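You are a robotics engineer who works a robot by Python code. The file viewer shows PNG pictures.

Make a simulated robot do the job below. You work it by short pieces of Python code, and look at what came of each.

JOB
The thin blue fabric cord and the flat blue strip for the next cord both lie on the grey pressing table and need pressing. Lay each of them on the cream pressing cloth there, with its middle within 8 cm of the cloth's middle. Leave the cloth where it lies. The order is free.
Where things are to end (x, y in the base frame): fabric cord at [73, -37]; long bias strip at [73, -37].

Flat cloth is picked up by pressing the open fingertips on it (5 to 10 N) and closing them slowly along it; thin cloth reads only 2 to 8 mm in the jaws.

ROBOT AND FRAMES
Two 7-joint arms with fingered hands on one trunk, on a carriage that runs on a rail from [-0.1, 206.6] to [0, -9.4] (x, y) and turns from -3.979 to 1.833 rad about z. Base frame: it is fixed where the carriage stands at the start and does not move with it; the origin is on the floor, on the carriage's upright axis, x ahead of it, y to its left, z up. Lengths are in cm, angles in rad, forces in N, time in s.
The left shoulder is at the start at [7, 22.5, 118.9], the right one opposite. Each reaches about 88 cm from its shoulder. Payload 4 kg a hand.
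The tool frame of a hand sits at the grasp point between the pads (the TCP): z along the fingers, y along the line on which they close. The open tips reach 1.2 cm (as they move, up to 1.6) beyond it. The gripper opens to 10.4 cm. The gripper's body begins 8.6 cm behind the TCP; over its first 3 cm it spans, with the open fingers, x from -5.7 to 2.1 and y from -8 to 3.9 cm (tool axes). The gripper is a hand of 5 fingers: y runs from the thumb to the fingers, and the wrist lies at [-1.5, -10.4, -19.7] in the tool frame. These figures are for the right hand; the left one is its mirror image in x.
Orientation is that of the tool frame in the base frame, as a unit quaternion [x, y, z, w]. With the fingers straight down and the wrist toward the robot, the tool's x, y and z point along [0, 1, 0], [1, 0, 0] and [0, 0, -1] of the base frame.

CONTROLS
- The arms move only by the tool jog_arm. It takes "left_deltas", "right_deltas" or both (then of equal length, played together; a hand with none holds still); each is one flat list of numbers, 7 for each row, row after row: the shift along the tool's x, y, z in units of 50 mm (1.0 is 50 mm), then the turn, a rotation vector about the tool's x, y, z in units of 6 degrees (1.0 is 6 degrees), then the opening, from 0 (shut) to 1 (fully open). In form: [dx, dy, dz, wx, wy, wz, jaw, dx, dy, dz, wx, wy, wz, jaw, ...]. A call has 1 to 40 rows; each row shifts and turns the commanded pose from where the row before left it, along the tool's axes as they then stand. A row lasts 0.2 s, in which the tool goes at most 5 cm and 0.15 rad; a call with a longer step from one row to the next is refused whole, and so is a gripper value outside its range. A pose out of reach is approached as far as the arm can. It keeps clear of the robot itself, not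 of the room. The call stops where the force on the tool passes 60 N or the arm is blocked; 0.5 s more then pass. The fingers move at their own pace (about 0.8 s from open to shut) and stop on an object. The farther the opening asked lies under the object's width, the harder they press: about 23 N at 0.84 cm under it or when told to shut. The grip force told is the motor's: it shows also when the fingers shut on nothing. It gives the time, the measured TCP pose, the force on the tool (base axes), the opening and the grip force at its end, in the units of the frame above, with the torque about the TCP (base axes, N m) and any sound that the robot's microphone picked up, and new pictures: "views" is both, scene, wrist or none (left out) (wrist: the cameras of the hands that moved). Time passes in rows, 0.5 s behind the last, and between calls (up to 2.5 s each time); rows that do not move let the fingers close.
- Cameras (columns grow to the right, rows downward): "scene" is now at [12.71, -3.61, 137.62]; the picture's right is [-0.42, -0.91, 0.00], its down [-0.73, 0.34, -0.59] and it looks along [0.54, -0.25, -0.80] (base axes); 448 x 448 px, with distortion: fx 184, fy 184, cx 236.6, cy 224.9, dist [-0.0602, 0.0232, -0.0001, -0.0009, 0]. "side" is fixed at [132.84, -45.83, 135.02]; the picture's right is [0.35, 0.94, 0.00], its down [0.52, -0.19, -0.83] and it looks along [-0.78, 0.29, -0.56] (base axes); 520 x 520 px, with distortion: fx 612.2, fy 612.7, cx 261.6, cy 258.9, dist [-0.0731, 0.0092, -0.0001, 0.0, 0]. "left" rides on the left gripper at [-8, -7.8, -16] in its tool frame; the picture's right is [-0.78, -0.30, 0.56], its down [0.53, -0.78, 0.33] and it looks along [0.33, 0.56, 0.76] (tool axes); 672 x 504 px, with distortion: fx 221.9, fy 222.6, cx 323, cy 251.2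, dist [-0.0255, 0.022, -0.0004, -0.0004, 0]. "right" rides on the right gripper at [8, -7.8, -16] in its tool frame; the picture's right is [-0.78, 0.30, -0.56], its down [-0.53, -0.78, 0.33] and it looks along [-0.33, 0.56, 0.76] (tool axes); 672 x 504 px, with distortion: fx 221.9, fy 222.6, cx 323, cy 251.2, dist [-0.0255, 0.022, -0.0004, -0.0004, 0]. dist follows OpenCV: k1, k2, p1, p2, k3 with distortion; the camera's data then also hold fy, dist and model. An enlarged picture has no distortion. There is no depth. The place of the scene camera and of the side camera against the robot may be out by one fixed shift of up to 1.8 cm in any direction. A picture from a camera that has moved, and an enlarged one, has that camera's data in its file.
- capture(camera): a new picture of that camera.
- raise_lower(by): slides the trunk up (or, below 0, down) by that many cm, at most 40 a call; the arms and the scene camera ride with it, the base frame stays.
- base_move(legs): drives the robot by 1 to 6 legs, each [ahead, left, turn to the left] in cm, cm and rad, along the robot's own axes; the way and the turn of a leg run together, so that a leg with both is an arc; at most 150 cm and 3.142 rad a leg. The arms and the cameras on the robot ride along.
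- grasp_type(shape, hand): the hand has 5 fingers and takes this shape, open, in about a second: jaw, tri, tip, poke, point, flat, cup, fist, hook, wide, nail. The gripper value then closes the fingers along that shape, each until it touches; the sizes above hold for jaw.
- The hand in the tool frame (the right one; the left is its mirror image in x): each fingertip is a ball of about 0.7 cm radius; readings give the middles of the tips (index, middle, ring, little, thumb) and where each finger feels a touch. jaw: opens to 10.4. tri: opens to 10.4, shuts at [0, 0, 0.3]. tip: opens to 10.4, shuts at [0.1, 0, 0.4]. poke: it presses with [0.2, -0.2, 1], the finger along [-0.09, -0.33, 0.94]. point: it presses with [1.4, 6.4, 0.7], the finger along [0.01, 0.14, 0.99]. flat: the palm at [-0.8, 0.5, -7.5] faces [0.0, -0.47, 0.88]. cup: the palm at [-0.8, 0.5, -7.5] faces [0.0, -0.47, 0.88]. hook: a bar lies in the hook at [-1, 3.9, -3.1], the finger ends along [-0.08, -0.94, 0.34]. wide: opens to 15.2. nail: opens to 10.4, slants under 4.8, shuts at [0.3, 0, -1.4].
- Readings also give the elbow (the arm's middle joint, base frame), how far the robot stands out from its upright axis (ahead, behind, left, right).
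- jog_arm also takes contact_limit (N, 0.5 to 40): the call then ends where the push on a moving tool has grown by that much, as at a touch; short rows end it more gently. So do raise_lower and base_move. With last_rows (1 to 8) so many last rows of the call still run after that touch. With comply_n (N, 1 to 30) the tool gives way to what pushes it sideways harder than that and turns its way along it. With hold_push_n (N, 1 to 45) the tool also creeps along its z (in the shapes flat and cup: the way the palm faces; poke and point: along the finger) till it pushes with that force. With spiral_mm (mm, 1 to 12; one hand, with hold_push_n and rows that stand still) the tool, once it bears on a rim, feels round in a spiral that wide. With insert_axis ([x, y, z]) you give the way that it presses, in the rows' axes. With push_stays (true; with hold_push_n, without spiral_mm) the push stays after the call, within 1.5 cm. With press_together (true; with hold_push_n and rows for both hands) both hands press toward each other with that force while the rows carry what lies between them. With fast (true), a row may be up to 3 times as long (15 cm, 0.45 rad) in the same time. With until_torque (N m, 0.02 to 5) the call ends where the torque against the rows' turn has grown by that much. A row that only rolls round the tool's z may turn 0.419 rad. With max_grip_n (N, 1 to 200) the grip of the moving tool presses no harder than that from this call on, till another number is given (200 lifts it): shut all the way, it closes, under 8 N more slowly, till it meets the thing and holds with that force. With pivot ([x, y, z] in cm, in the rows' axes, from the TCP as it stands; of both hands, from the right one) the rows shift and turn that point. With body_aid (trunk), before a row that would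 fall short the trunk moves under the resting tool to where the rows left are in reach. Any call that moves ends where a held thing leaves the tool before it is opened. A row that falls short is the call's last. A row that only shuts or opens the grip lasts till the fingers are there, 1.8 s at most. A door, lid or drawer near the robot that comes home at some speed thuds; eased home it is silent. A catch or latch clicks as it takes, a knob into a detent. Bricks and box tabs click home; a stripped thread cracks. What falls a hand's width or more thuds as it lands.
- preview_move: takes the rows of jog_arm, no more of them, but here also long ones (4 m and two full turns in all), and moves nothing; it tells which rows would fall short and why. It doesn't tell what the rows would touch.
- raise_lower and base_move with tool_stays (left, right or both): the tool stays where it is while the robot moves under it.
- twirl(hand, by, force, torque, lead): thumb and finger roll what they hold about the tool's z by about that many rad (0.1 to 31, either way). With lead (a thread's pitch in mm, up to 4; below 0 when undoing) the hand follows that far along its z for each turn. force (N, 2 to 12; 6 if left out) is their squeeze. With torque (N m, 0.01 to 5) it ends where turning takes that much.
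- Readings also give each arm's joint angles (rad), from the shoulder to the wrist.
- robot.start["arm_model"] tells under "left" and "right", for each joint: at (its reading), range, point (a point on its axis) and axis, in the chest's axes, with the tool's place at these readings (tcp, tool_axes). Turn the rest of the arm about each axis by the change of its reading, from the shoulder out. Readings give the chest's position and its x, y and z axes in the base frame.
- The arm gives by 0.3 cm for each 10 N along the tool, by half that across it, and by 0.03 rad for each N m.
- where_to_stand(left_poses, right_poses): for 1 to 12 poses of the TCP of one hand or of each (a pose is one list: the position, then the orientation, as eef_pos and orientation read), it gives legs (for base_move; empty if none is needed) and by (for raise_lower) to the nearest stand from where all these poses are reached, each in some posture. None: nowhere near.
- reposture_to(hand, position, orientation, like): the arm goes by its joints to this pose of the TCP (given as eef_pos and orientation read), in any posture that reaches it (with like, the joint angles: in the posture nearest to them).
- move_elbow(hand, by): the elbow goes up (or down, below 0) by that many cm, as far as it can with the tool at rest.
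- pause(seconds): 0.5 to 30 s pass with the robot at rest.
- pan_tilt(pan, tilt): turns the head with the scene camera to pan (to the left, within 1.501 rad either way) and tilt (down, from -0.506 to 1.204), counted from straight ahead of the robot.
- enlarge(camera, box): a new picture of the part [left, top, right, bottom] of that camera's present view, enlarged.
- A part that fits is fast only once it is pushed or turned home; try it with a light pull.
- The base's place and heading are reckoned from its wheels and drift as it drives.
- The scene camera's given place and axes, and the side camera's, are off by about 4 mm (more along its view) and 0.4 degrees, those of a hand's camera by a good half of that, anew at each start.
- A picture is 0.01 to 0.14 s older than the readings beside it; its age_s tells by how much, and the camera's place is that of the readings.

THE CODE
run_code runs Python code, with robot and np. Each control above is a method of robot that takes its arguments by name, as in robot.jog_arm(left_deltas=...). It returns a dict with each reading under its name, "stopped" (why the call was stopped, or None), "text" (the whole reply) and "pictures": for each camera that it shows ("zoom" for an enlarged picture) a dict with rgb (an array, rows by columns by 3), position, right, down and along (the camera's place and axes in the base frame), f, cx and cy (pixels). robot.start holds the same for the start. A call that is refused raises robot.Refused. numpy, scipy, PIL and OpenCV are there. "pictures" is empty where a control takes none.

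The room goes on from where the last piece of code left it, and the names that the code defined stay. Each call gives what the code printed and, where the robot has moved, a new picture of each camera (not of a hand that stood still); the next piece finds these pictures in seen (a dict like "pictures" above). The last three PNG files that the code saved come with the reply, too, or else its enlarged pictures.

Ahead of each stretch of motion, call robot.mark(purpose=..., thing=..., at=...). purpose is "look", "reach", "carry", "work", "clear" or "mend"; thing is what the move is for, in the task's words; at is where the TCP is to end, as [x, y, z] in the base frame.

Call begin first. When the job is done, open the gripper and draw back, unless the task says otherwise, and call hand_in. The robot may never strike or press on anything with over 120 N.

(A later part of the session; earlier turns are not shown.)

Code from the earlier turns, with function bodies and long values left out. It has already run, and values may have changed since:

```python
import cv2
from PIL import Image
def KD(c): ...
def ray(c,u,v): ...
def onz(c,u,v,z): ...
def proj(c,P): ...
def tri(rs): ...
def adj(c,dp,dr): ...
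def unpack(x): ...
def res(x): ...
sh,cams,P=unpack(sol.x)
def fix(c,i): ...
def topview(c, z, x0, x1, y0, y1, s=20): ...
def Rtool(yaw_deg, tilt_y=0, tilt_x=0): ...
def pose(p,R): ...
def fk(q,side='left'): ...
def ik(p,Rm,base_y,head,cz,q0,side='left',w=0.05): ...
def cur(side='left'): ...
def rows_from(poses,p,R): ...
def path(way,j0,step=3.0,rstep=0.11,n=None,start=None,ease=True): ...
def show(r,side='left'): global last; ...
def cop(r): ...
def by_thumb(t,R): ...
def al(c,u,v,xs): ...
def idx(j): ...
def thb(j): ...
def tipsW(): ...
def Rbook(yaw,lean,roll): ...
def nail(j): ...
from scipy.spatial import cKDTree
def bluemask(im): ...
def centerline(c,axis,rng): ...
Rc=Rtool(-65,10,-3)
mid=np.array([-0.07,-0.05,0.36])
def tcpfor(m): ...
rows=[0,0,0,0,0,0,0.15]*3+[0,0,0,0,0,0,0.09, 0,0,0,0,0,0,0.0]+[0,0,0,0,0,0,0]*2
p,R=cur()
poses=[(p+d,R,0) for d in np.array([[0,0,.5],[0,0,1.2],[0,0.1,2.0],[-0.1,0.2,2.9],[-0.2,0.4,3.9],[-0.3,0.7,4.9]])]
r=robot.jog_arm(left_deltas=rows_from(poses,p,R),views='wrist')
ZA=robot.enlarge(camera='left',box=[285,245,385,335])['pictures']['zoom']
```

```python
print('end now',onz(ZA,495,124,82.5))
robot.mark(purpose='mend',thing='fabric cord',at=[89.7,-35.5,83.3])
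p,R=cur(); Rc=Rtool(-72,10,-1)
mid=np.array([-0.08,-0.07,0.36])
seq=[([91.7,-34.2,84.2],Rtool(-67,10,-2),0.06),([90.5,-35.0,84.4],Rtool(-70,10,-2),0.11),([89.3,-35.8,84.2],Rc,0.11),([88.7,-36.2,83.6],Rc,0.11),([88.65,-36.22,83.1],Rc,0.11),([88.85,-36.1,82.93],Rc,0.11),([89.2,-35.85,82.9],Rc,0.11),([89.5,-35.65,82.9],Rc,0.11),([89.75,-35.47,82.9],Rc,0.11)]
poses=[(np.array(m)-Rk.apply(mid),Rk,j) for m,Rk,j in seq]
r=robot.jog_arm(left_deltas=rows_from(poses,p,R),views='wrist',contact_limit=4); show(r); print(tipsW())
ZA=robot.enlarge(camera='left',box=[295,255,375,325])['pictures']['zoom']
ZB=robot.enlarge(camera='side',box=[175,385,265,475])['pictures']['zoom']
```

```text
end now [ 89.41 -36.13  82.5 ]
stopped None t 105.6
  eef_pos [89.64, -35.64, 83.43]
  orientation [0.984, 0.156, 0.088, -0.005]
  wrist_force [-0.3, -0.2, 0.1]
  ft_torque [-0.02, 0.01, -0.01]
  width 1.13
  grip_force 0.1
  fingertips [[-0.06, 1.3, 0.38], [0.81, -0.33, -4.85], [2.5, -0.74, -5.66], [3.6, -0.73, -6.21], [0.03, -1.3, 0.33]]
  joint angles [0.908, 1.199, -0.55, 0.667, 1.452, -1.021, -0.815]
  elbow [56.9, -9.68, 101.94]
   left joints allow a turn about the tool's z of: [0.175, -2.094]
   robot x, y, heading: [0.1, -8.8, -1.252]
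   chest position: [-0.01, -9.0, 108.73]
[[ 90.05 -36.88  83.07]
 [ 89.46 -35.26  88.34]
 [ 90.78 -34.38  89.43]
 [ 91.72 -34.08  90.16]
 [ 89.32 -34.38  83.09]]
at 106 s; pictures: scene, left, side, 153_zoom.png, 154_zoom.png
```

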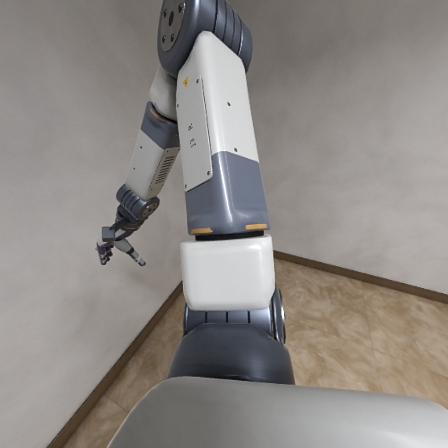

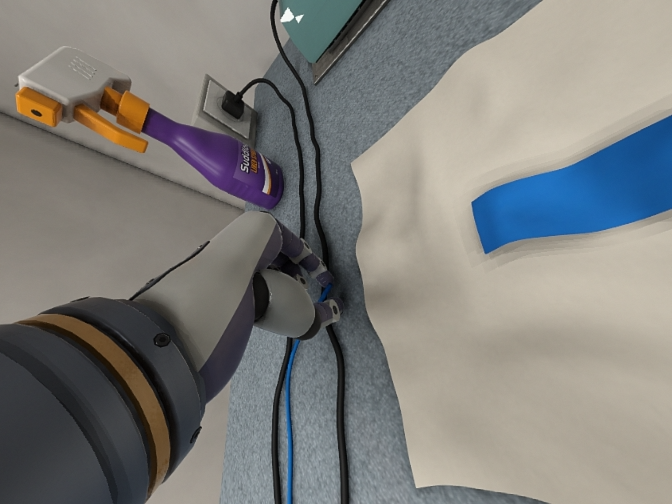

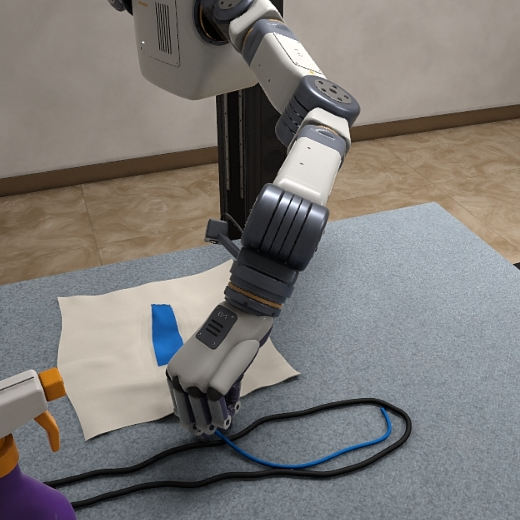

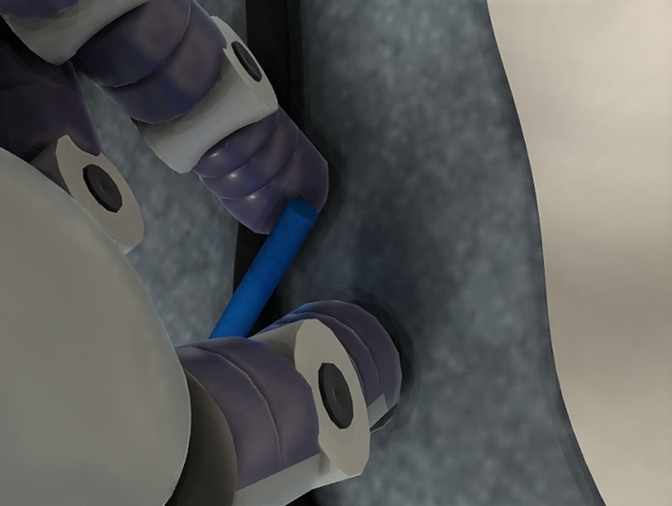

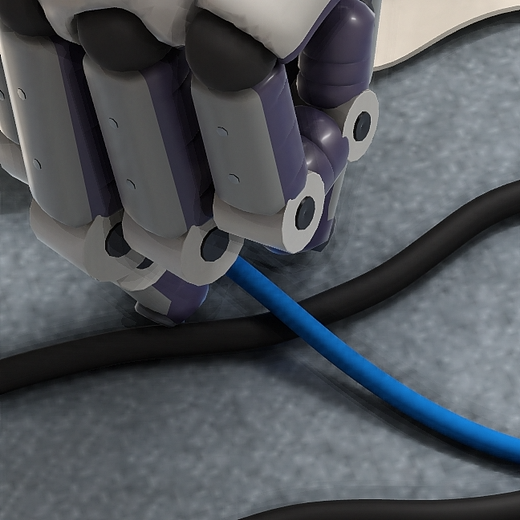

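```python
B=fix(ZB,2); tw=tipsW()
print('pred hand',proj(ZA,tw[[0,4]]),'pred side',proj(B,tw[[0,4]]))
print('index by cams',tri([ray(ZA,275,178),ray(B,178,292)]), 'by joints',tw[0])
m=bluemask(ZA['rgb']); cs2=centerline(ZB,0,range(245,500))
pf=np.polyfit(cs2[:110,0],cs2[:110,1],1); uu=np.arange(120,350,.2); T=cKDTree(np.stack([uu,np.polyval(pf,uu)],1))
for u,v in [(303,210),(290,233),(272,263),(255,292),(235,328)]:
    o,d=ray(ZA,u,v); zs_=np.arange(81.3,84.6,0.02); Q=o+np.outer((zs_-o[2])/d[2],d)
    e=T.query(proj(B,Q))[0]; print(Q[e.argmin()],round(e.min(),2))
im=ZA['rgb'].copy()
for t_,u in zip(tw[[0,4]],proj(ZA,tw[[0,4]])):
    rad=0.7/np.dot(t_-ZA['position'],ZA['along'])*ZA['f']; cv2.circle(im,(int(u[0]),int(u[1])),int(rad),(255,0,0),1)
im2=ZB['rgb'].copy()
for t_,u in zip(tw[[0,4]],proj(B,tw[[0,4]])):
    rad=0.7/np.dot(t_-B['position'],B['along'])*B['f']; cv2.circle(im2,(int(u[0]),int(u[1])),int(rad),(255,0,0),1)
Image.fromarray(np.hstack([im[:504],im2[:504]])).save('a.png')
```

```text
pred hand [[261.83 168.9 ]
 [321.5  360.59]] pred side [[162.97 257.18]
 [280.91 191.49]]
index by cams (array([ 90.39, -36.84,  82.47]), [0.10641616563752858, 0.1064161656375211]) by joints [ 90.05 -36.88  83.07]
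[ 89.44 -36.21  83.06] 0.48
[ 89.76 -36.01  82.96] 0.16
[ 90.2  -35.75  82.84] 0.16
[ 90.63 -35.48  82.72] 0.21
[ 91.16 -35.15  82.56] 0.12
at 106 s; pictures: a.png
```

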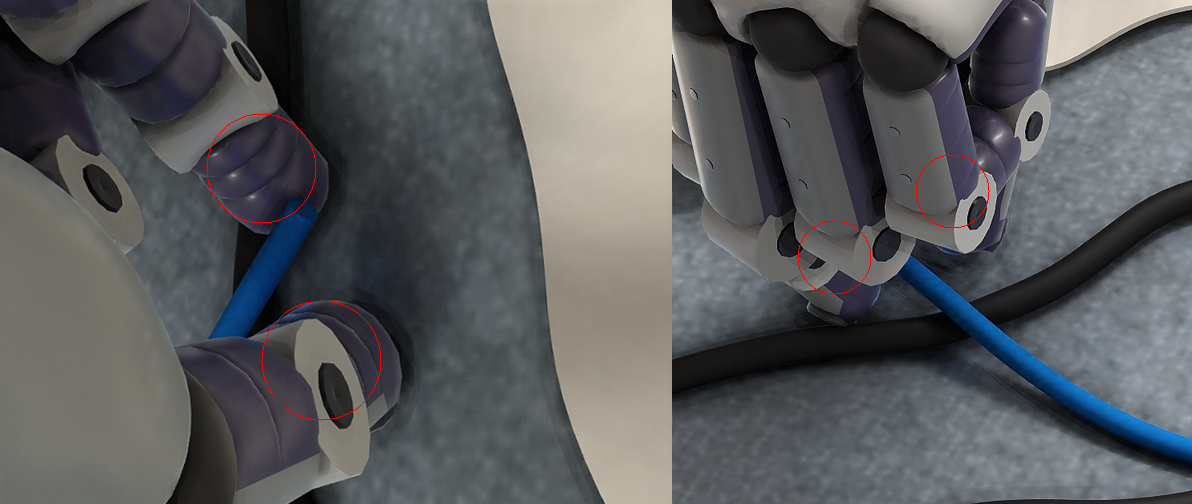

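```python
robot.mark(purpose='work',thing='fabric cord',at=[90.0,-35.65,83.7])
p,R=cur(); R2=Rtool(-65,10,-1)
p2=p+np.array([0.36,-0.02,0.27])
poses=[(p+(p2-p)*0.5,Rtool(-68.5,10,-1),0.11),(p2,R2,0.11),(p2,R2,0.07),(p2,R2,0.025),(p2,R2,0.025)]
r=robot.jog_arm(left_deltas=rows_from(poses,p,R),views='wrist',max_grip_n=5); show(r); print(tipsW())
ZA=robot.enlarge(camera='left',box=[295,255,375,325])['pictures']['zoom']
ZB=robot.enlarge(camera='side',box=[175,385,265,475])['pictures']['zoom']
```

```text
stopped None t 107.9
  eef_pos [90.16, -35.71, 83.53]
  orientation [0.974, 0.211, 0.086, -0.011]
  wrist_force [-0.4, -0.2, 0.0]
  ft_torque [0.02, 0.01, 0.01]
  width 0.64
  grip_force 4.8
  fingertips [[-0.08, 0.71, 0.34], [0.88, -0.32, -5.22], [2.51, -0.6, -6.05], [3.57, -0.76, -6.57], [0.03, -0.92, 0.2]]
  joint angles [0.897, 1.213, -0.574, 0.717, 1.379, -0.981, -0.632]
  elbow [56.85, -9.13, 102.15]
   left_mean force: [0.13, 0.13, 0.39]
   right_mean force: [0.14, 0.2, 0.02]
   left joints allow a turn about the tool's z of: [0.175, -1.92]
   robot x, y, heading: [0.1, -8.8, -1.252]
   chest position: [-0.01, -9.0, 108.73]
[[ 90.44 -36.37  83.19]
 [ 89.97 -35.36  88.82]
 [ 91.18 -34.49  89.91]
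 [ 91.98 -33.94  90.6 ]
 [ 89.84 -34.85  83.32]]
at 108 s; pictures: scene, left, side, 157_zoom.png, 158_zoom.png
```

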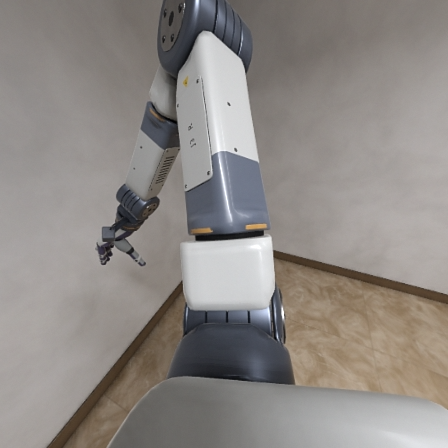

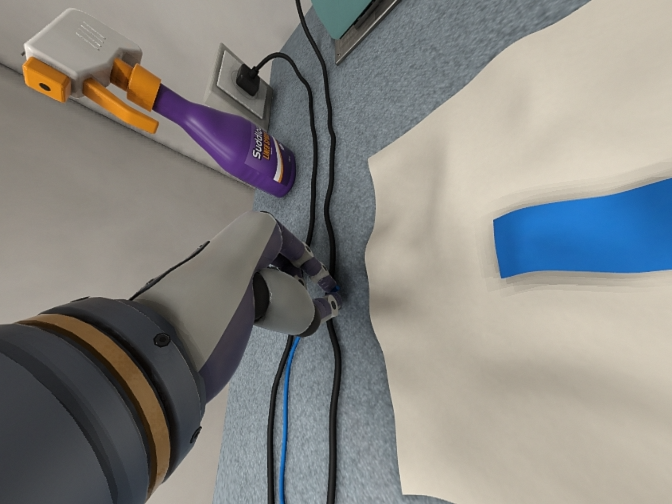

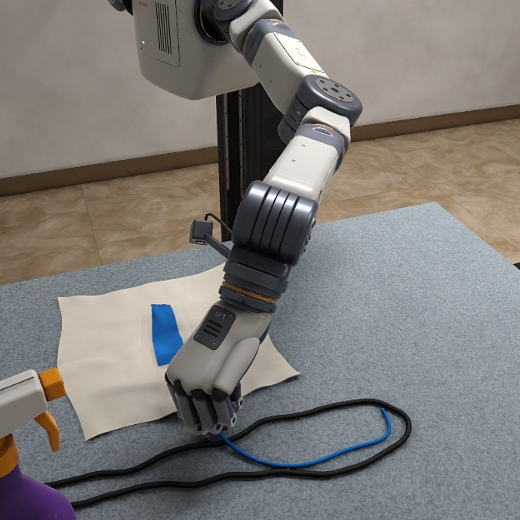

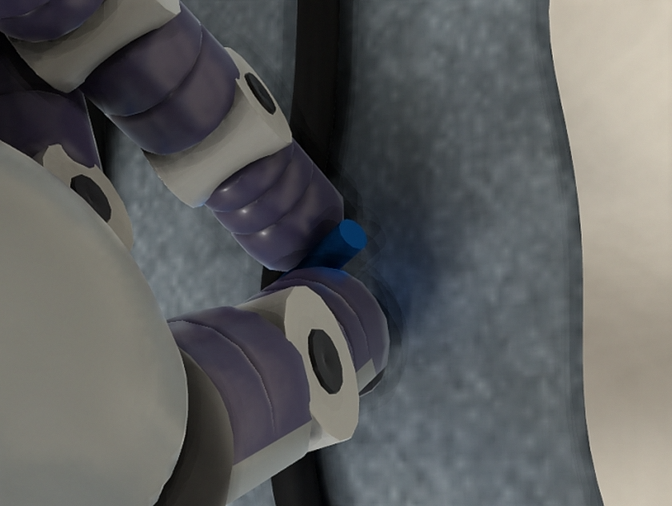

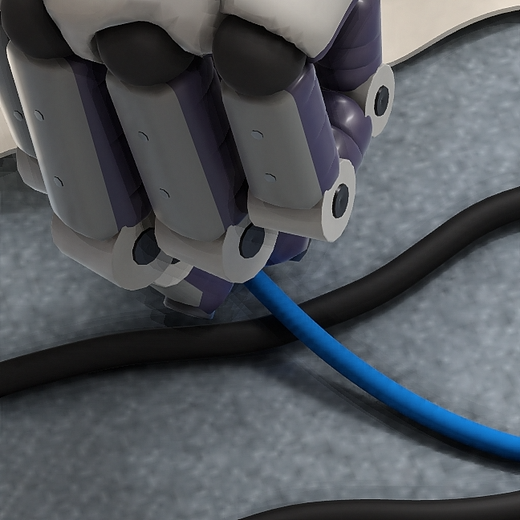

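```python
robot.mark(purpose='carry',thing='fabric cord',at=[90.2,-31.5,96])
p,R=cur()
w=[(p+[0.1,0.2,2.5],R,0.025),([90.6,-34.2,90.5],Rtool(-65,12),0.025),([90.3,-31.5,96],Rtool(-65,15),0.025)]
rows=path(w,0.025,step=1.4)
pv=robot.preview_move(left_deltas=rows)['text'];print(len(rows)//7,pv)
if pv.startswith('every'):
    r=robot.jog_arm(left_deltas=rows,views='wrist'); show(r); print(tipsW())
    ZA=robot.enlarge(camera='left',box=[295,255,375,325])['pictures']['zoom']
    ZB=robot.enlarge(camera='side',box=[200,280,440,500])['pictures']['zoom']
```

```text
12 every row is in reach
left fingertips at the last pose, as now bent (base frame): [[90.4, -32.0, 95.7], [89.6, -31.2, 101.3], [90.6, -30.3, 102.5], [91.4, -29.8, 103.3], [89.8, -30.5, 95.8]]
stopped None t 110.8
  eef_pos [90.11, -31.37, 96.09]
  orientation [0.968, 0.216, 0.127, -0.027]
  wrist_force [-0.3, -0.2, -0.1]
  ft_torque [0.01, 0.0, -0.01]
  width 0.64
  grip_force 4.8
  fingertips [[-0.08, 0.71, 0.34], [0.93, -0.31, -5.49], [2.53, -0.46, -6.43], [3.71, -0.6, -6.91], [0.03, -0.92, 0.2]]
  joint angles [1.038, 1.368, -0.557, 0.918, 1.258, -1.197, -0.538]
  elbow [57.15, -5.55, 106.08]
   left joints allow a turn about the tool's z of: [0.349, -2.269]
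   robot x, y, heading: [0.1, -8.8, -1.252]
   chest position: [-0.02, -8.98, 108.73]
[[ 90.42 -32.01  95.74]
 [ 89.51 -31.29 101.63]
 [ 90.62 -30.6  102.95]
 [ 91.48 -30.04 103.72]
 [ 89.79 -30.5   95.9 ]]
at 111 s; pictures: scene, left, side, 162_zoom.png, 163_zoom.png
```

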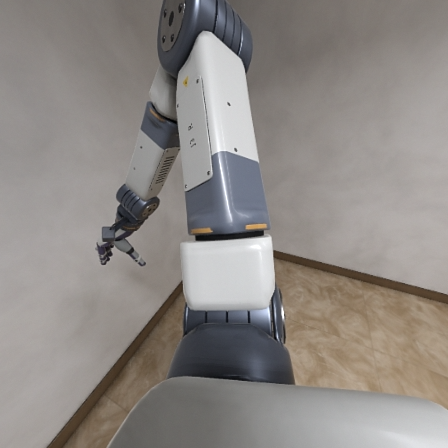

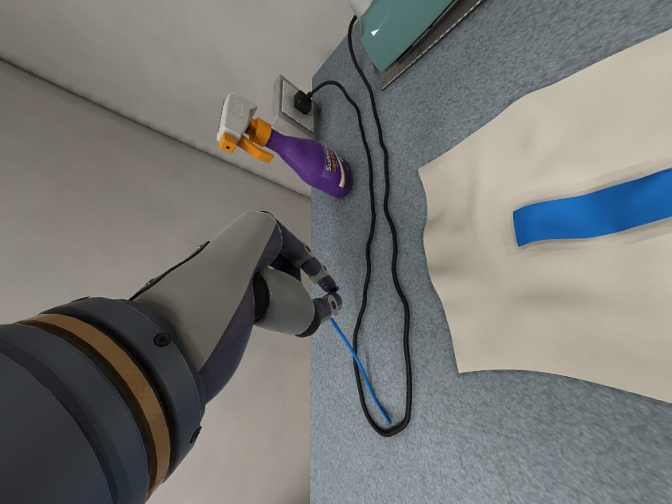

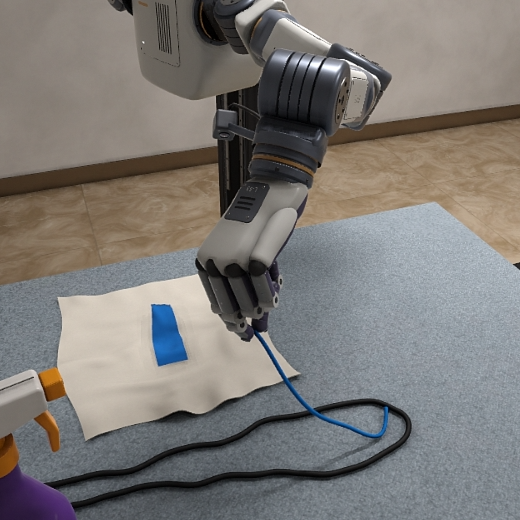

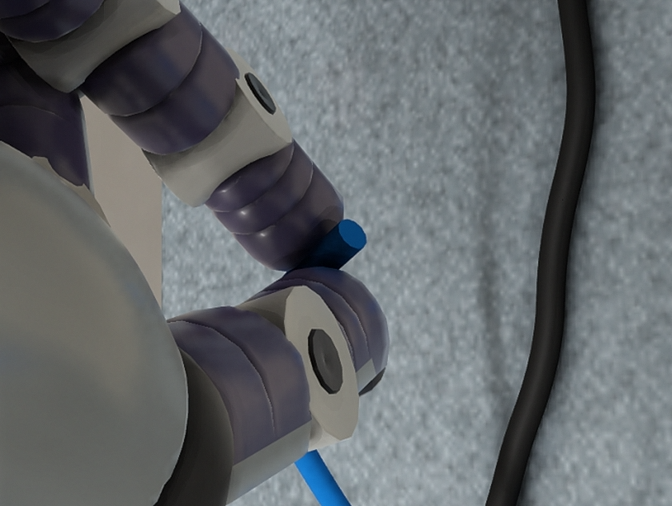

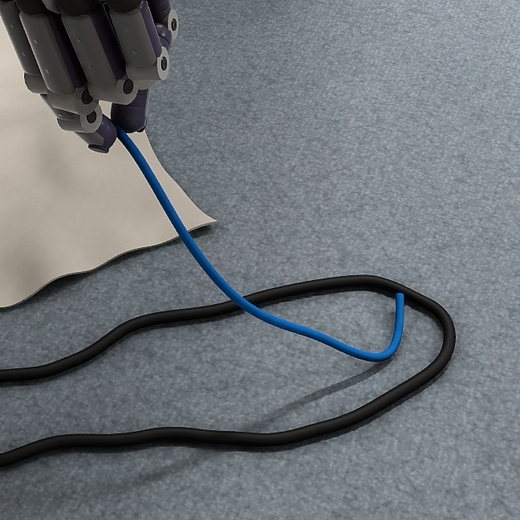

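```python
G=np.array([90.1,-35.7])
shape=np.array([[89.1,-36.3],[90.1,-35.7],[91.6,-34.7],[93.3,-33.3],[95.2,-31.4],[96.5,-29.4],[97.2,-27],[97.1,-24],[97.0,-21],[96.9,-18.7],[96.2,-17.5],[94.8,-17.05],[93.1,-17.0]])
sL=np.r_[0,np.cumsum(np.linalg.norm(np.diff(shape,axis=0),axis=1))]; ss=np.linspace(0,sL[-1],53)
shape=np.stack([np.interp(ss,sL,shape[:,i]) for i in (0,1)],1)-G; print('length',sL[-1])
strip_poly=np.array([(78,-39.0),(78.3,-35.2),(69.4,-35.2),(69.6,-38.5)],np.float32)
best=[]
for D in range(-90,1,10):
    a=np.radians(D); Rz=np.array([[np.cos(a),-np.sin(a)],[np.sin(a),np.cos(a)]]); s=shape@Rz.T; bb=None
    for gx in np.arange(60,78,.5):
        for gy in np.arange(-50,-28,.5):
            q=s+[gx,gy]
            dm=max(np.linalg.norm(q[26]-[73,-37]),np.linalg.norm(q.mean(0)-[73,-37]))
            if dm>7.5: continue
            ed=min(q[:,0].min()-61,85.7-q[:,0].max(),q[:,1].min()+49,-24.2-q[:,1].max())
            ds=min(-cv2.pointPolygonTest(strip_poly,(float(x),float(y)),True) for x,y in q[::2])
            sc=min((8-dm)*0.8,ed,ds-0.25)
            if bb is None or sc>bb[0]: bb=(sc,D,gx,gy,dm,ed,ds,*q[-1])
    print(np.array(bb))
```

```text
length 25.60964437380526
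[  1.92 -90.    64.   -35.5    5.6    2.4    2.44  82.7  -38.5 ]
[  1.97 -80.    64.   -37.     5.54   2.24   2.54  82.94 -36.71]
[  1.67 -70.    64.   -39.     5.91   2.09   2.21  82.6  -35.42]
[  1.5  -60.    65.   -40.5    6.13   1.93   1.82  82.69 -33.75]
[  1.26 -50.    66.5  -41.5    6.43   1.42   1.59  82.75 -31.78]
[  1.07 -40.    66.5  -44.     6.66   2.88   1.49  80.82 -31.6 ]
[  1.03 -30.    68.5  -44.     6.72   2.81   1.41  80.45 -29.31]
[  1.02 -20.    69.5  -45.5    6.73   3.28   1.36  78.71 -28.95]
[  0.95 -10.    71.   -46.     6.71   2.58   1.2   77.2  -28.11]
[  0.99   0.    72.5  -46.5    6.64   1.9    1.24  75.5  -27.8 ]
at 111 s; pictures: none, as the robot has not moved
```

```python
robot.mark(purpose='carry',thing='fabric cord',at=[72,-35.8,107])
w=[([89.3,-29,102],Rtool(-66,15),0.025),([86,-28.5,107.5],Rtool(-75,15),0.025),([79,-32,109],Rtool(-110,13),0.025),([72.5,-35.8,107.5],Rtool(-145,12),0.025)]
rows=path(w,0.025,step=1.8,rstep=0.1)
rest=path([([68.2,-35.7,96.1],Rtool(-145,15),0.025),([64,-36.4,83.9],Rtool(-145,10),0.025)],0.025,step=4,start=(np.array(w[-1][0]),w[-1][1]))
pv=robot.preview_move(left_deltas=rows+rest)['text'];print(len(rows)//7,len(rest)//7,pv)
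if pv.startswith('every'):
    r=robot.jog_arm(left_deltas=rows,views='wrist'); show(r); print(tipsW())
```

```text
25 8 every row is in reach
left fingertips at the last pose, as now bent (base frame): [[63.5, -36.7, 83.5], [64.2, -36.1, 89.5], [65.2, -37.2, 90.5], [65.9, -38.0, 91.2], [64.8, -35.9, 83.6]]
stopped None t 116.3
  eef_pos [72.56, -35.79, 107.39]
  orientation [0.883, -0.458, 0.092, 0.046]
  wrist_force [0.3, 0.4, -0.5]
  ft_torque [-0.05, 0.04, -0.02]
  width 0.64
  grip_force 5.4
  fingertips [[-0.08, 0.71, 0.34], [0.93, -0.31, -5.49], [2.53, -0.46, -6.43], [3.71, -0.6, -6.91], [0.03, -0.92, 0.2]]
  joint angles [1.567, 1.203, -0.73, 0.841, 1.695, -2.018, -1.515]
  elbow [57.68, -11.51, 110.19]
   left joints allow a turn about the tool's z of: [0.0, -2.793]
   robot x, y, heading: [0.1, -8.8, -1.252]
   chest position: [-0.04, -8.98, 108.72]
[[ 71.98 -36.19 107.04]
 [ 72.68 -35.45 112.96]
 [ 73.59 -36.49 114.2 ]
 [ 74.31 -37.27 114.91]
 [ 73.35 -35.32 107.2 ]]
at 116 s; pictures: scene, left, side
```

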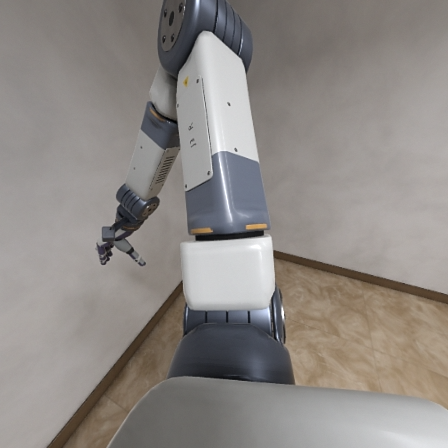

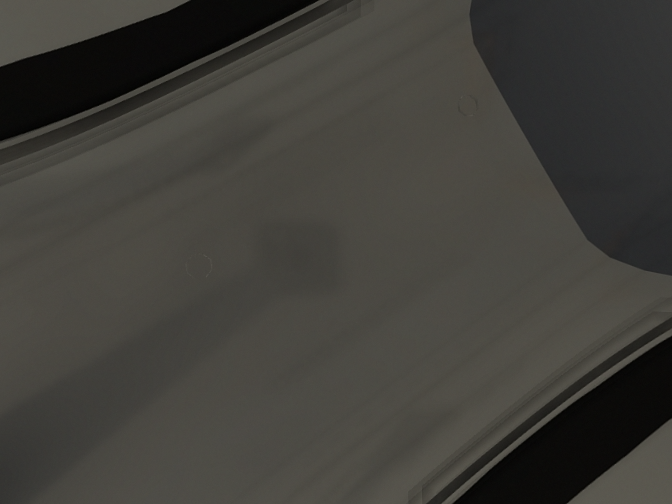

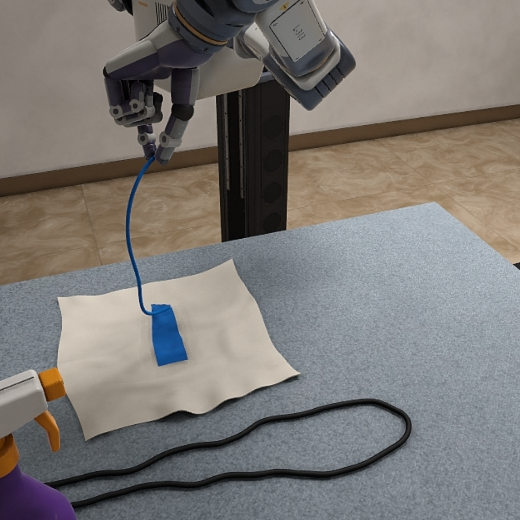

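```python
robot.mark(purpose='look',thing='fabric cord',at=[72.5,-35.8,107.4])
r=robot.pan_tilt(pan=0.85,tilt=0.55); last=r
SC=r['pictures']['scene']; u=proj(fix(SC,3),[76,-37,92])[0]; print(u,SC['position'])
ZS=robot.enlarge(camera='scene',box=[int(u[0])-55,int(u[1])-55,int(u[0])+55,int(u[1])+55])['pictures']['zoom']
ZB=robot.enlarge(camera='side',box=[50,130,290,370])['pictures']['zoom']
```

```text
[218.1  216.96] [ 11.36 -17.87 131.23]
at 119 s; pictures: scene, side, 169_zoom.png, 170_zoom.png
```

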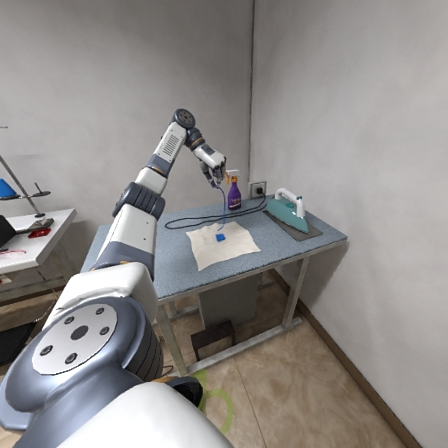

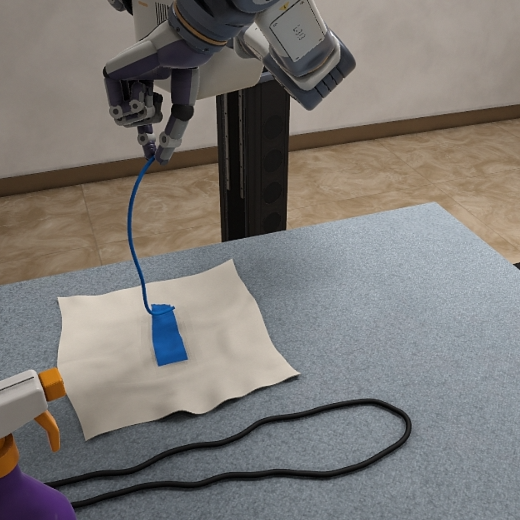

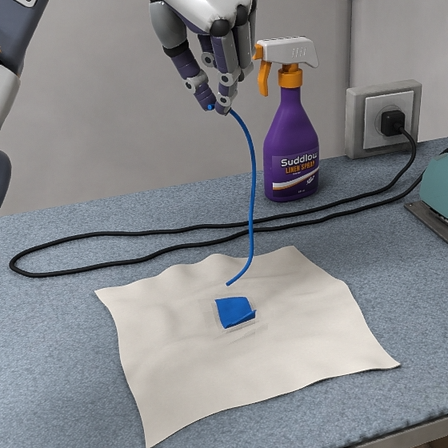

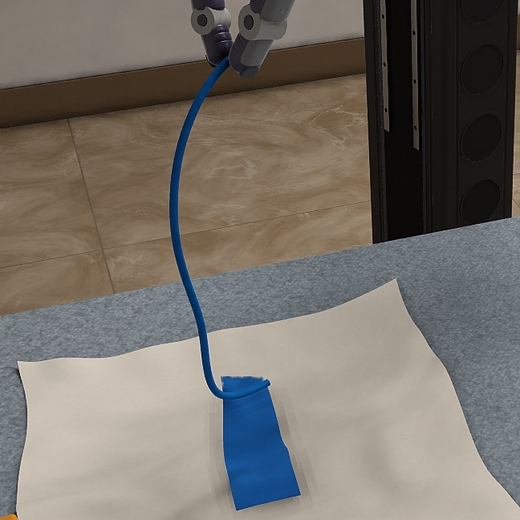

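```python
B=fix(ZB,2)
Sx=adj(ZS,sh,np.zeros(3))
print('check strip far corner',tri([ray(Sx,246,297),ray(B,236,509)]),tri([ray(Sx,215,299),ray(B,300,494)]))
print('strip raised corners',tri([ray(Sx,255,310),ray(B,222,376)]),tri([ray(Sx,223,327),ray(B,266,379)]))
print('tail end',tri([ray(Sx,227,284),ray(B,268,384)]))
print('elbow',tri([ray(Sx,245,270),ray(B,216,392)]))
print('mid',tri([ray(Sx,253,160),ray(B,174,210)]))
print('near pinch',tri([ray(Sx,233,112),ray(B,208,80)]))
print('cloth corners',[tri([ray(Sx,*a),ray(B,*b)])[0] for a,b in [((400,366),(19,362))]])
```

```text
check strip far corner (array([ 77.82, -39.23,  82.02]), [0.14745284385874877, 0.14745284385874405]) (array([ 78.3 , -35.68,  82.4 ]), [0.17279629856545886, 0.1727962985654479])
strip raised corners (array([ 70.29, -37.91,  85.53]), [0.04450098859497817, 0.044500988594984324]) (array([ 70.18, -34.84,  84.4 ]), [0.5155559790033963, 0.5155559790034061])
tail end (array([ 73.85, -35.98,  87.05]), [0.08881385454109829, 0.08881385454111315])
elbow (array([ 74.6 , -38.66,  87.78]), [0.27891589319291904, 0.2789158931929157])
mid (array([ 75.04, -39.86, 100.04]), [0.007772797060117383, 0.007772797060113515])
near pinch (array([ 73.27, -37.32, 105.93]), [0.15906440258927074, 0.15906440258927276])
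cloth corners [array([ 60.  , -49.36,  82.21])]
at 119 s; pictures: none, as the robot has not moved
```

```python
robot.mark(purpose='carry',thing='fabric cord',at=[78.6,-39.5,104])
w=[([76,-38,106.3],Rtool(-128,16),0.025),([78.6,-39.5,104],Rtool(-115,20),0.025)]
rows=path(w,0.025,step=1.4,rstep=0.08)
pv=robot.preview_move(left_deltas=rows)['text'];print(len(rows)//7,pv)
def views():
    global ZS,ZB,Sx,B
    ZS=robot.enlarge(camera='scene',box=[170,175,270,275])['pictures']['zoom']
    ZB=robot.enlarge(camera='side',box=[45,200,305,460])['pictures']['zoom']
    B=fix(ZB,2); Sx=adj(ZS,sh,np.zeros(3))
if pv.startswith('every'):
    r=robot.jog_arm(left_deltas=rows,views='wrist'); show(r); views()
```

```text
9 every row is in reach
left fingertips at the last pose, as now bent (base frame): [[78.2, -40.1, 103.7], [77.6, -38.8, 109.5], [78.8, -39.1, 110.8], [79.7, -39.4, 111.7], [78.9, -38.7, 103.8]]
stopped None t 122.0
  eef_pos [78.48, -39.46, 103.96]
  orientation [0.961, -0.213, 0.17, 0.038]
  wrist_force [-0.5, 0.3, 0.1]
  ft_torque [0.0, 0.01, -0.02]
  width 0.64
  grip_force 4.8
  fingertips [[-0.08, 0.71, 0.34], [0.93, -0.31, -5.49], [2.53, -0.46, -6.43], [3.71, -0.6, -6.91], [0.03, -0.92, 0.2]]
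  joint angles [1.356, 1.309, -0.716, 1.026, 1.616, -1.511, -1.183]
  elbow [57.46, -8.22, 108.3]
   left joints allow a turn about the tool's z of: [0.698, -2.618]
   robot x, y, heading: [0.1, -8.8, -1.252]
   chest position: [-0.04, -9.01, 108.71]
at 122 s; pictures: scene, left, side, 174_zoom.png, 175_zoom.png
```

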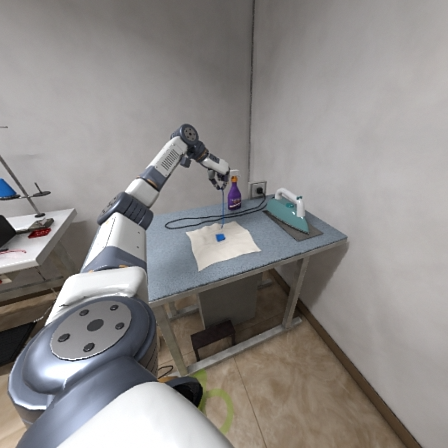

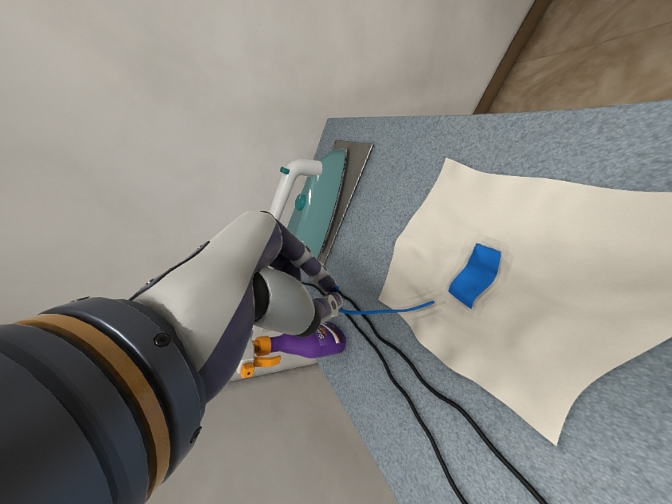

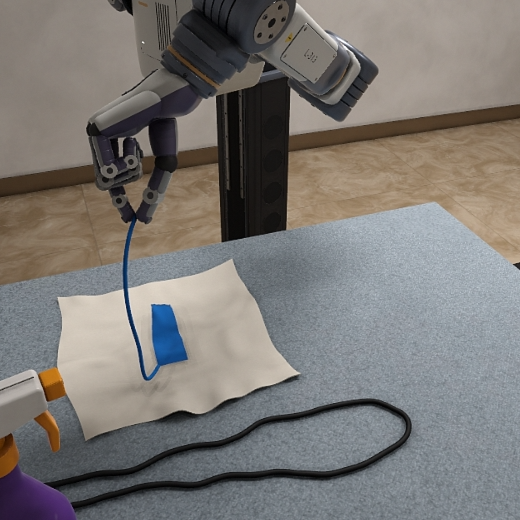

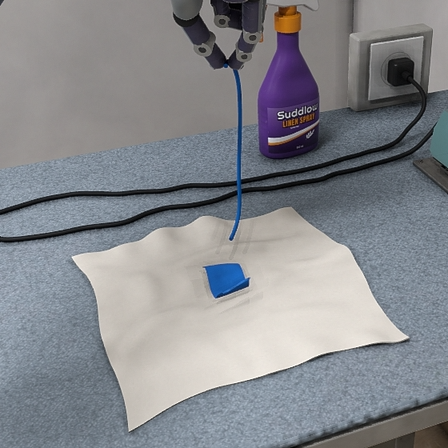

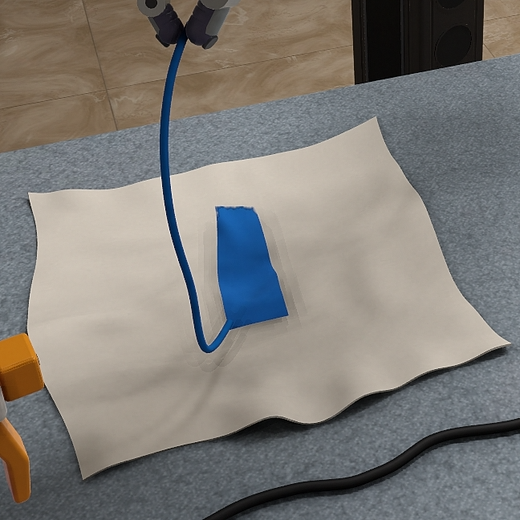

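```python
HL=seen['left']
print('tail end',tri([ray(Sx,231,238),ray(B,232,321)]),tri([ray(HL,433,303),ray(B,232,321)]))
print('elbow',tri([ray(Sx,238,218),ray(B,206,349)]))
print('mid',tri([ray(Sx,240,130),ray(B,164,140)]))
```

```text
tail end (array([ 79.58, -39.15,  84.16]), [0.07067953088631149, 0.07067953088631114]) (array([ 79.67, -39.18,  84.28]), [0.09792171337173874, 0.09792171337175669])
elbow (array([ 82.06, -40.96,  84.82]), [0.07227989848831633, 0.0722798984883133])
mid (array([ 78.5 , -40.81,  96.78]), [0.466555709467735, 0.46655570946773217])
at 122 s; pictures: none, as the robot has not moved
```

```python
robot.mark(purpose='carry',thing='fabric cord',at=[65.2,-38.2,89])
J=0.025
w=[([79.1,-39.6,101.7],Rtool(-115,20),J),([75.0,-39.6,99.8],Rtool(-124,18),J),([70.8,-39.5,97.1],Rtool(-134,16),J),([67.5,-39.1,93.4],Rtool(-141,14),J),([65.3,-38.3,89.1],Rtool(-143,12),J)]
rows=path(w,J,step=1.4,rstep=0.08)
pv=robot.preview_move(left_deltas=rows)['text'];print(len(rows)//7,pv)
if pv.startswith('every'):
    r=robot.jog_arm(left_deltas=rows,views='wrist'); show(r); views()
    Image.fromarray(topview(B,82.4,55,92,-55,-18,18)).save('a.png')
    Image.fromarray(ZS['rgb']).save('z2.png');Image.fromarray(ZB['rgb']).save('z3.png')
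```

```text
20 every row is in reach
left fingertips at the last pose, as now bent (base frame): [[64.8, -38.7, 88.8], [65.4, -37.9, 94.8], [66.4, -38.9, 95.9], [67.1, -39.6, 96.6], [66.1, -37.8, 88.9]]
stopped None t 127.1
  eef_pos [65.37, -38.37, 88.94]
  orientation [0.89, -0.444, 0.091, 0.047]
  wrist_force [0.2, 0.3, 0.8]
  ft_torque [-0.01, 0.0, -0.04]
  width 0.64
  grip_force 4.6
  fingertips [[-0.08, 0.71, 0.34], [0.93, -0.31, -5.49], [2.53, -0.46, -6.43], [3.71, -0.6, -6.91], [0.03, -0.92, 0.2]]
  joint angles [0.867, 1.491, -0.81, 1.398, 2.121, -1.319, -1.494]
  elbow [56.95, -1.88, 107.27]
   left joints allow a turn about the tool's z of: [1.92, -1.047]
   robot x, y, heading: [0.1, -8.8, -1.252]
   chest position: [-0.01, -8.93, 108.83]
at 127 s; pictures: scene, left, side, a.png, z2.png, z3.png
```

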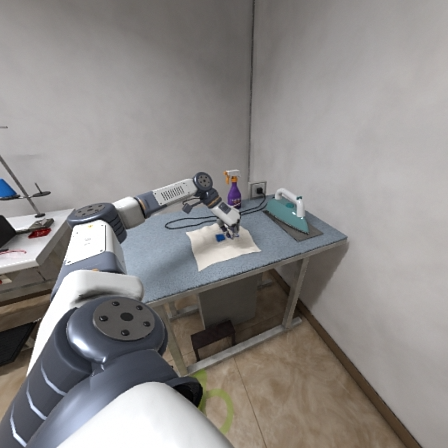

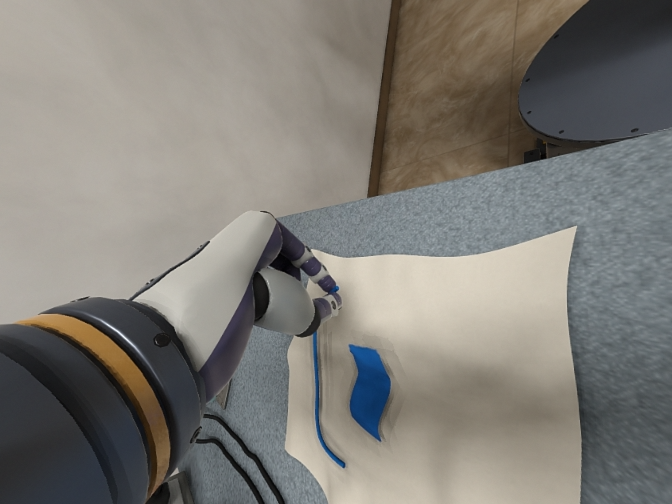

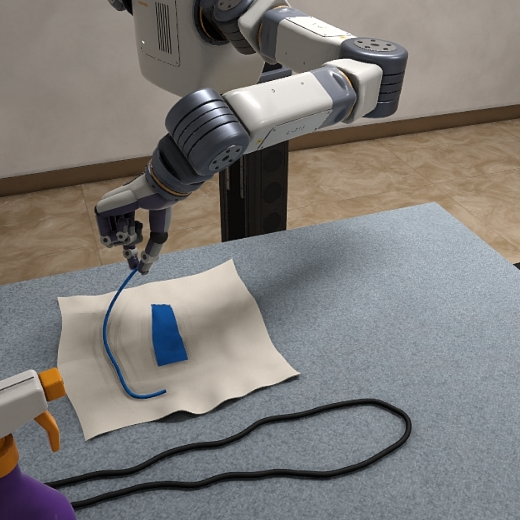

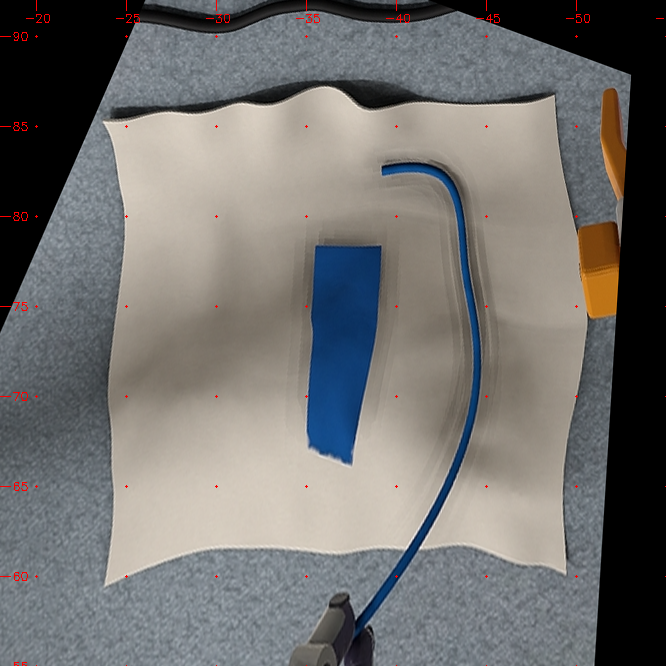

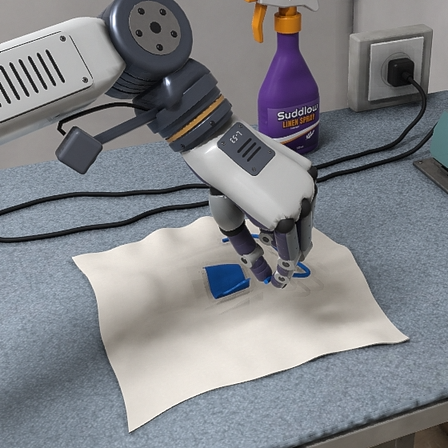

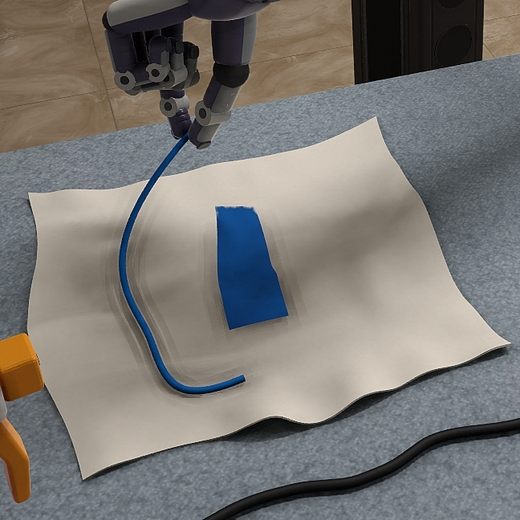

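```python
robot.mark(purpose='carry',thing='fabric cord',at=[64.8,-35.0,83.9])
w=[([65.4,-36.0,87.8],Rtool(-146,11),J),([65.0,-35.1,85.8],Rtool(-147,9),J),([64.8,-35.0,84.0],Rtool(-147,7),J)]
rows=path(w,J,step=1.0,rstep=0.08)
pv=robot.preview_move(left_deltas=rows)['text'];print(len(rows)//7,pv)
if pv.startswith('every'):
    r=robot.jog_arm(left_deltas=rows,views='wrist'); show(r); views()
    Image.fromarray(np.hstack([topview(B,82.4,55,92,-55,-18,18),topview(r['pictures']['left'],82.4,55,92,-55,-18,18)])).save('a.png')
    Image.fromarray(ZS['rgb']).save('z2.png');Image.fromarray(ZB['rgb']).save('z3.png')
```

```text
9 every row is in reach
left fingertips at the last pose, as now bent (base frame): [[64.2, -35.3, 83.9], [65.1, -34.9, 89.8], [66.1, -36.1, 90.8], [66.7, -36.9, 91.5], [65.6, -34.5, 84.0]]
stopped None t 129.2
  eef_pos [64.78, -34.85, 84.23]
  orientation [0.877, -0.475, 0.059, 0.028]
  wrist_force [-0.5, 0.5, 0.2]
  ft_torque [0.01, 0.03, 0.01]
  width 0.64
  grip_force 4.8
  fingertips [[-0.08, 0.71, 0.34], [0.93, -0.31, -5.49], [2.53, -0.46, -6.43], [3.71, -0.6, -6.91], [0.03, -0.92, 0.2]]
  joint angles [0.768, 1.522, -0.871, 1.386, 2.199, -1.314, -1.625]
  elbow [56.89, -0.86, 107.41]
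   left joints allow a turn about the tool's z of: [1.745, -1.047]
   robot x, y, heading: [0.1, -8.8, -1.252]
   chest position: [-0.02, -8.91, 108.83]
at 129 s; pictures: scene, left, side, a.png, z2.png, z3.png
```

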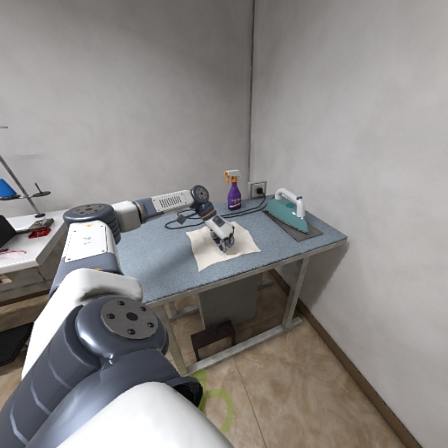

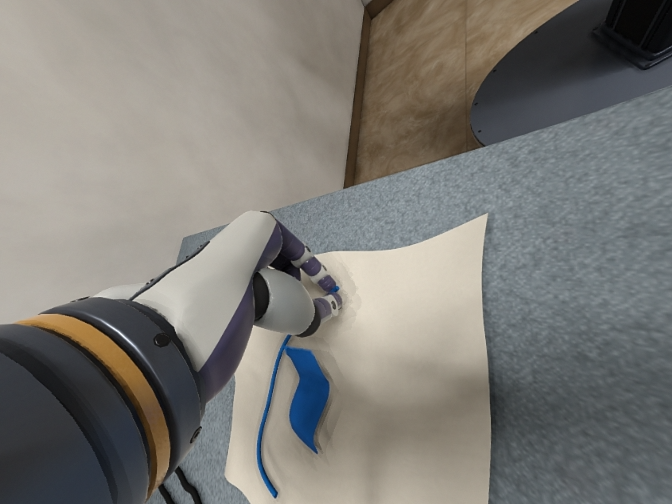

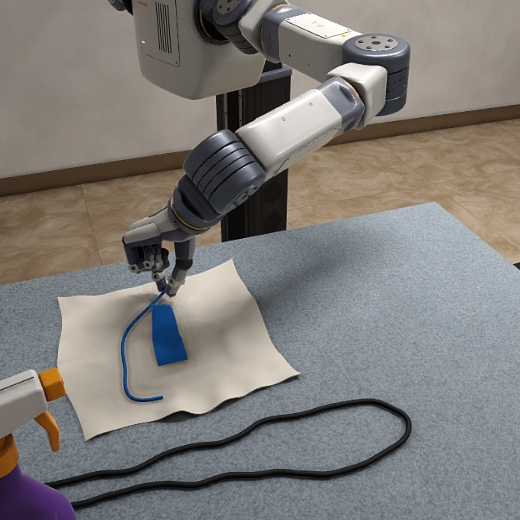

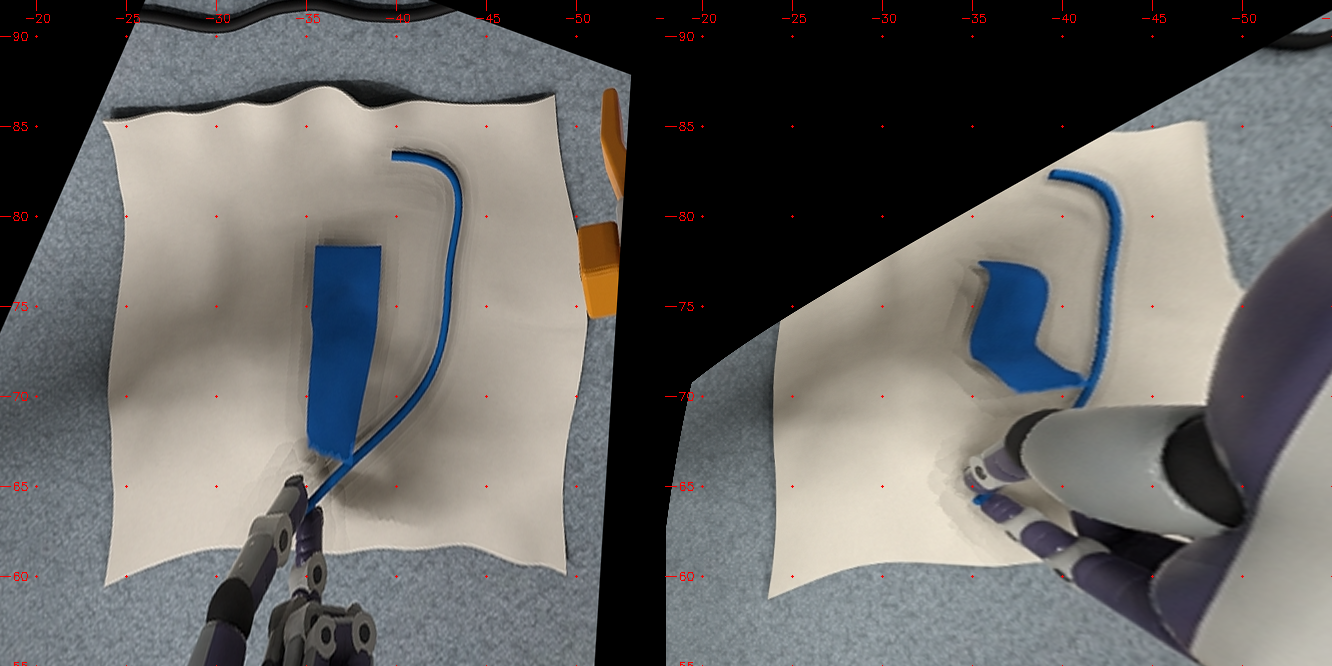

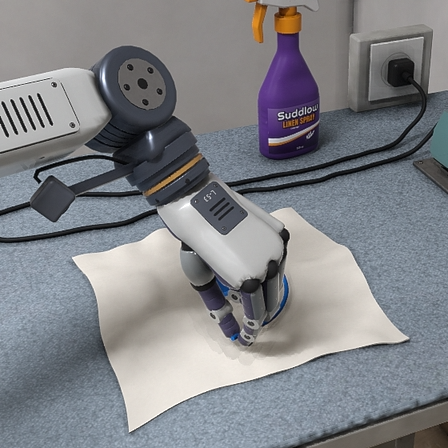

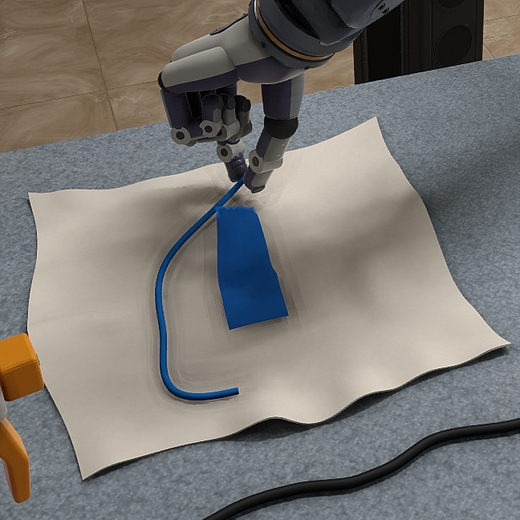

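```python
p,R=cur()
r=robot.jog_arm(left_deltas=rows_from([(p+[0,0,-0.3],R,J),(p+[0,0,-0.55],R,J)],p,R),views='none'); last=r
robot.mark(purpose='clear',thing='fabric cord',at=[59,-24,100])
p,R=cur()
rows=[0,0,0,0,0,0,0.2]
rows+=path([(p+[0,0,3.5],R,0.24),([62.8,-32,94],Rtool(-125,5),0.5),([59,-24,100],Rtool(-85,0),0.8)],0.2,step=2.2,rstep=0.11)
pv=robot.preview_move(left_deltas=rows)['text'];print(len(rows)//7,pv)
if pv.startswith('every'):
    r=robot.jog_arm(left_deltas=rows,views='wrist'); show(r); views()
    HL=r['pictures']['left']
    Image.fromarray(np.hstack([topview(B,82.3,55,102,-55,-12,15),topview(HL,82.3,55,102,-55,-12,15)])).save('a.png')
    Image.fromarray(ZS['rgb']).save('z2.png');Image.fromarray(ZB['rgb']).save('z3.png')
```

```text
16 every row is in reach
left fingertips at the last pose, as now bent (base frame): [[59.1, -24.7, 99.8], [60.0, -23.7, 105.7], [61.6, -23.3, 106.5], [62.7, -23.1, 107.0], [59.0, -23.1, 99.9]]
stopped None t 134.3
  eef_pos [59.11, -24.04, 100.2]
  orientation [0.999, 0.04, -0.002, -0.002]
  wrist_force [-0.7, -0.5, -0.2]
  ft_torque [0.0, 0.03, -0.01]
  width 8.57
  grip_force 0.0
  fingertips [[-0.06, 4.87, 0.41], [0.88, -0.28, -4.76], [2.49, -0.72, -5.54], [3.62, -0.86, -6.19], [0.1, -4.86, 0.35]]
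  joint angles [0.935, 2.244, -0.937, 2.028, 2.224, -0.906, -0.443]
  elbow [45.17, 14.52, 121.48]
   left joints allow a turn about the tool's z of: [1.571, -3.491]
   robot x, y, heading: [0.1, -8.8, -1.252]
   chest position: [0.03, -8.94, 108.68]
at 134 s; pictures: scene, left, side, a.png, z2.png, z3.png
```

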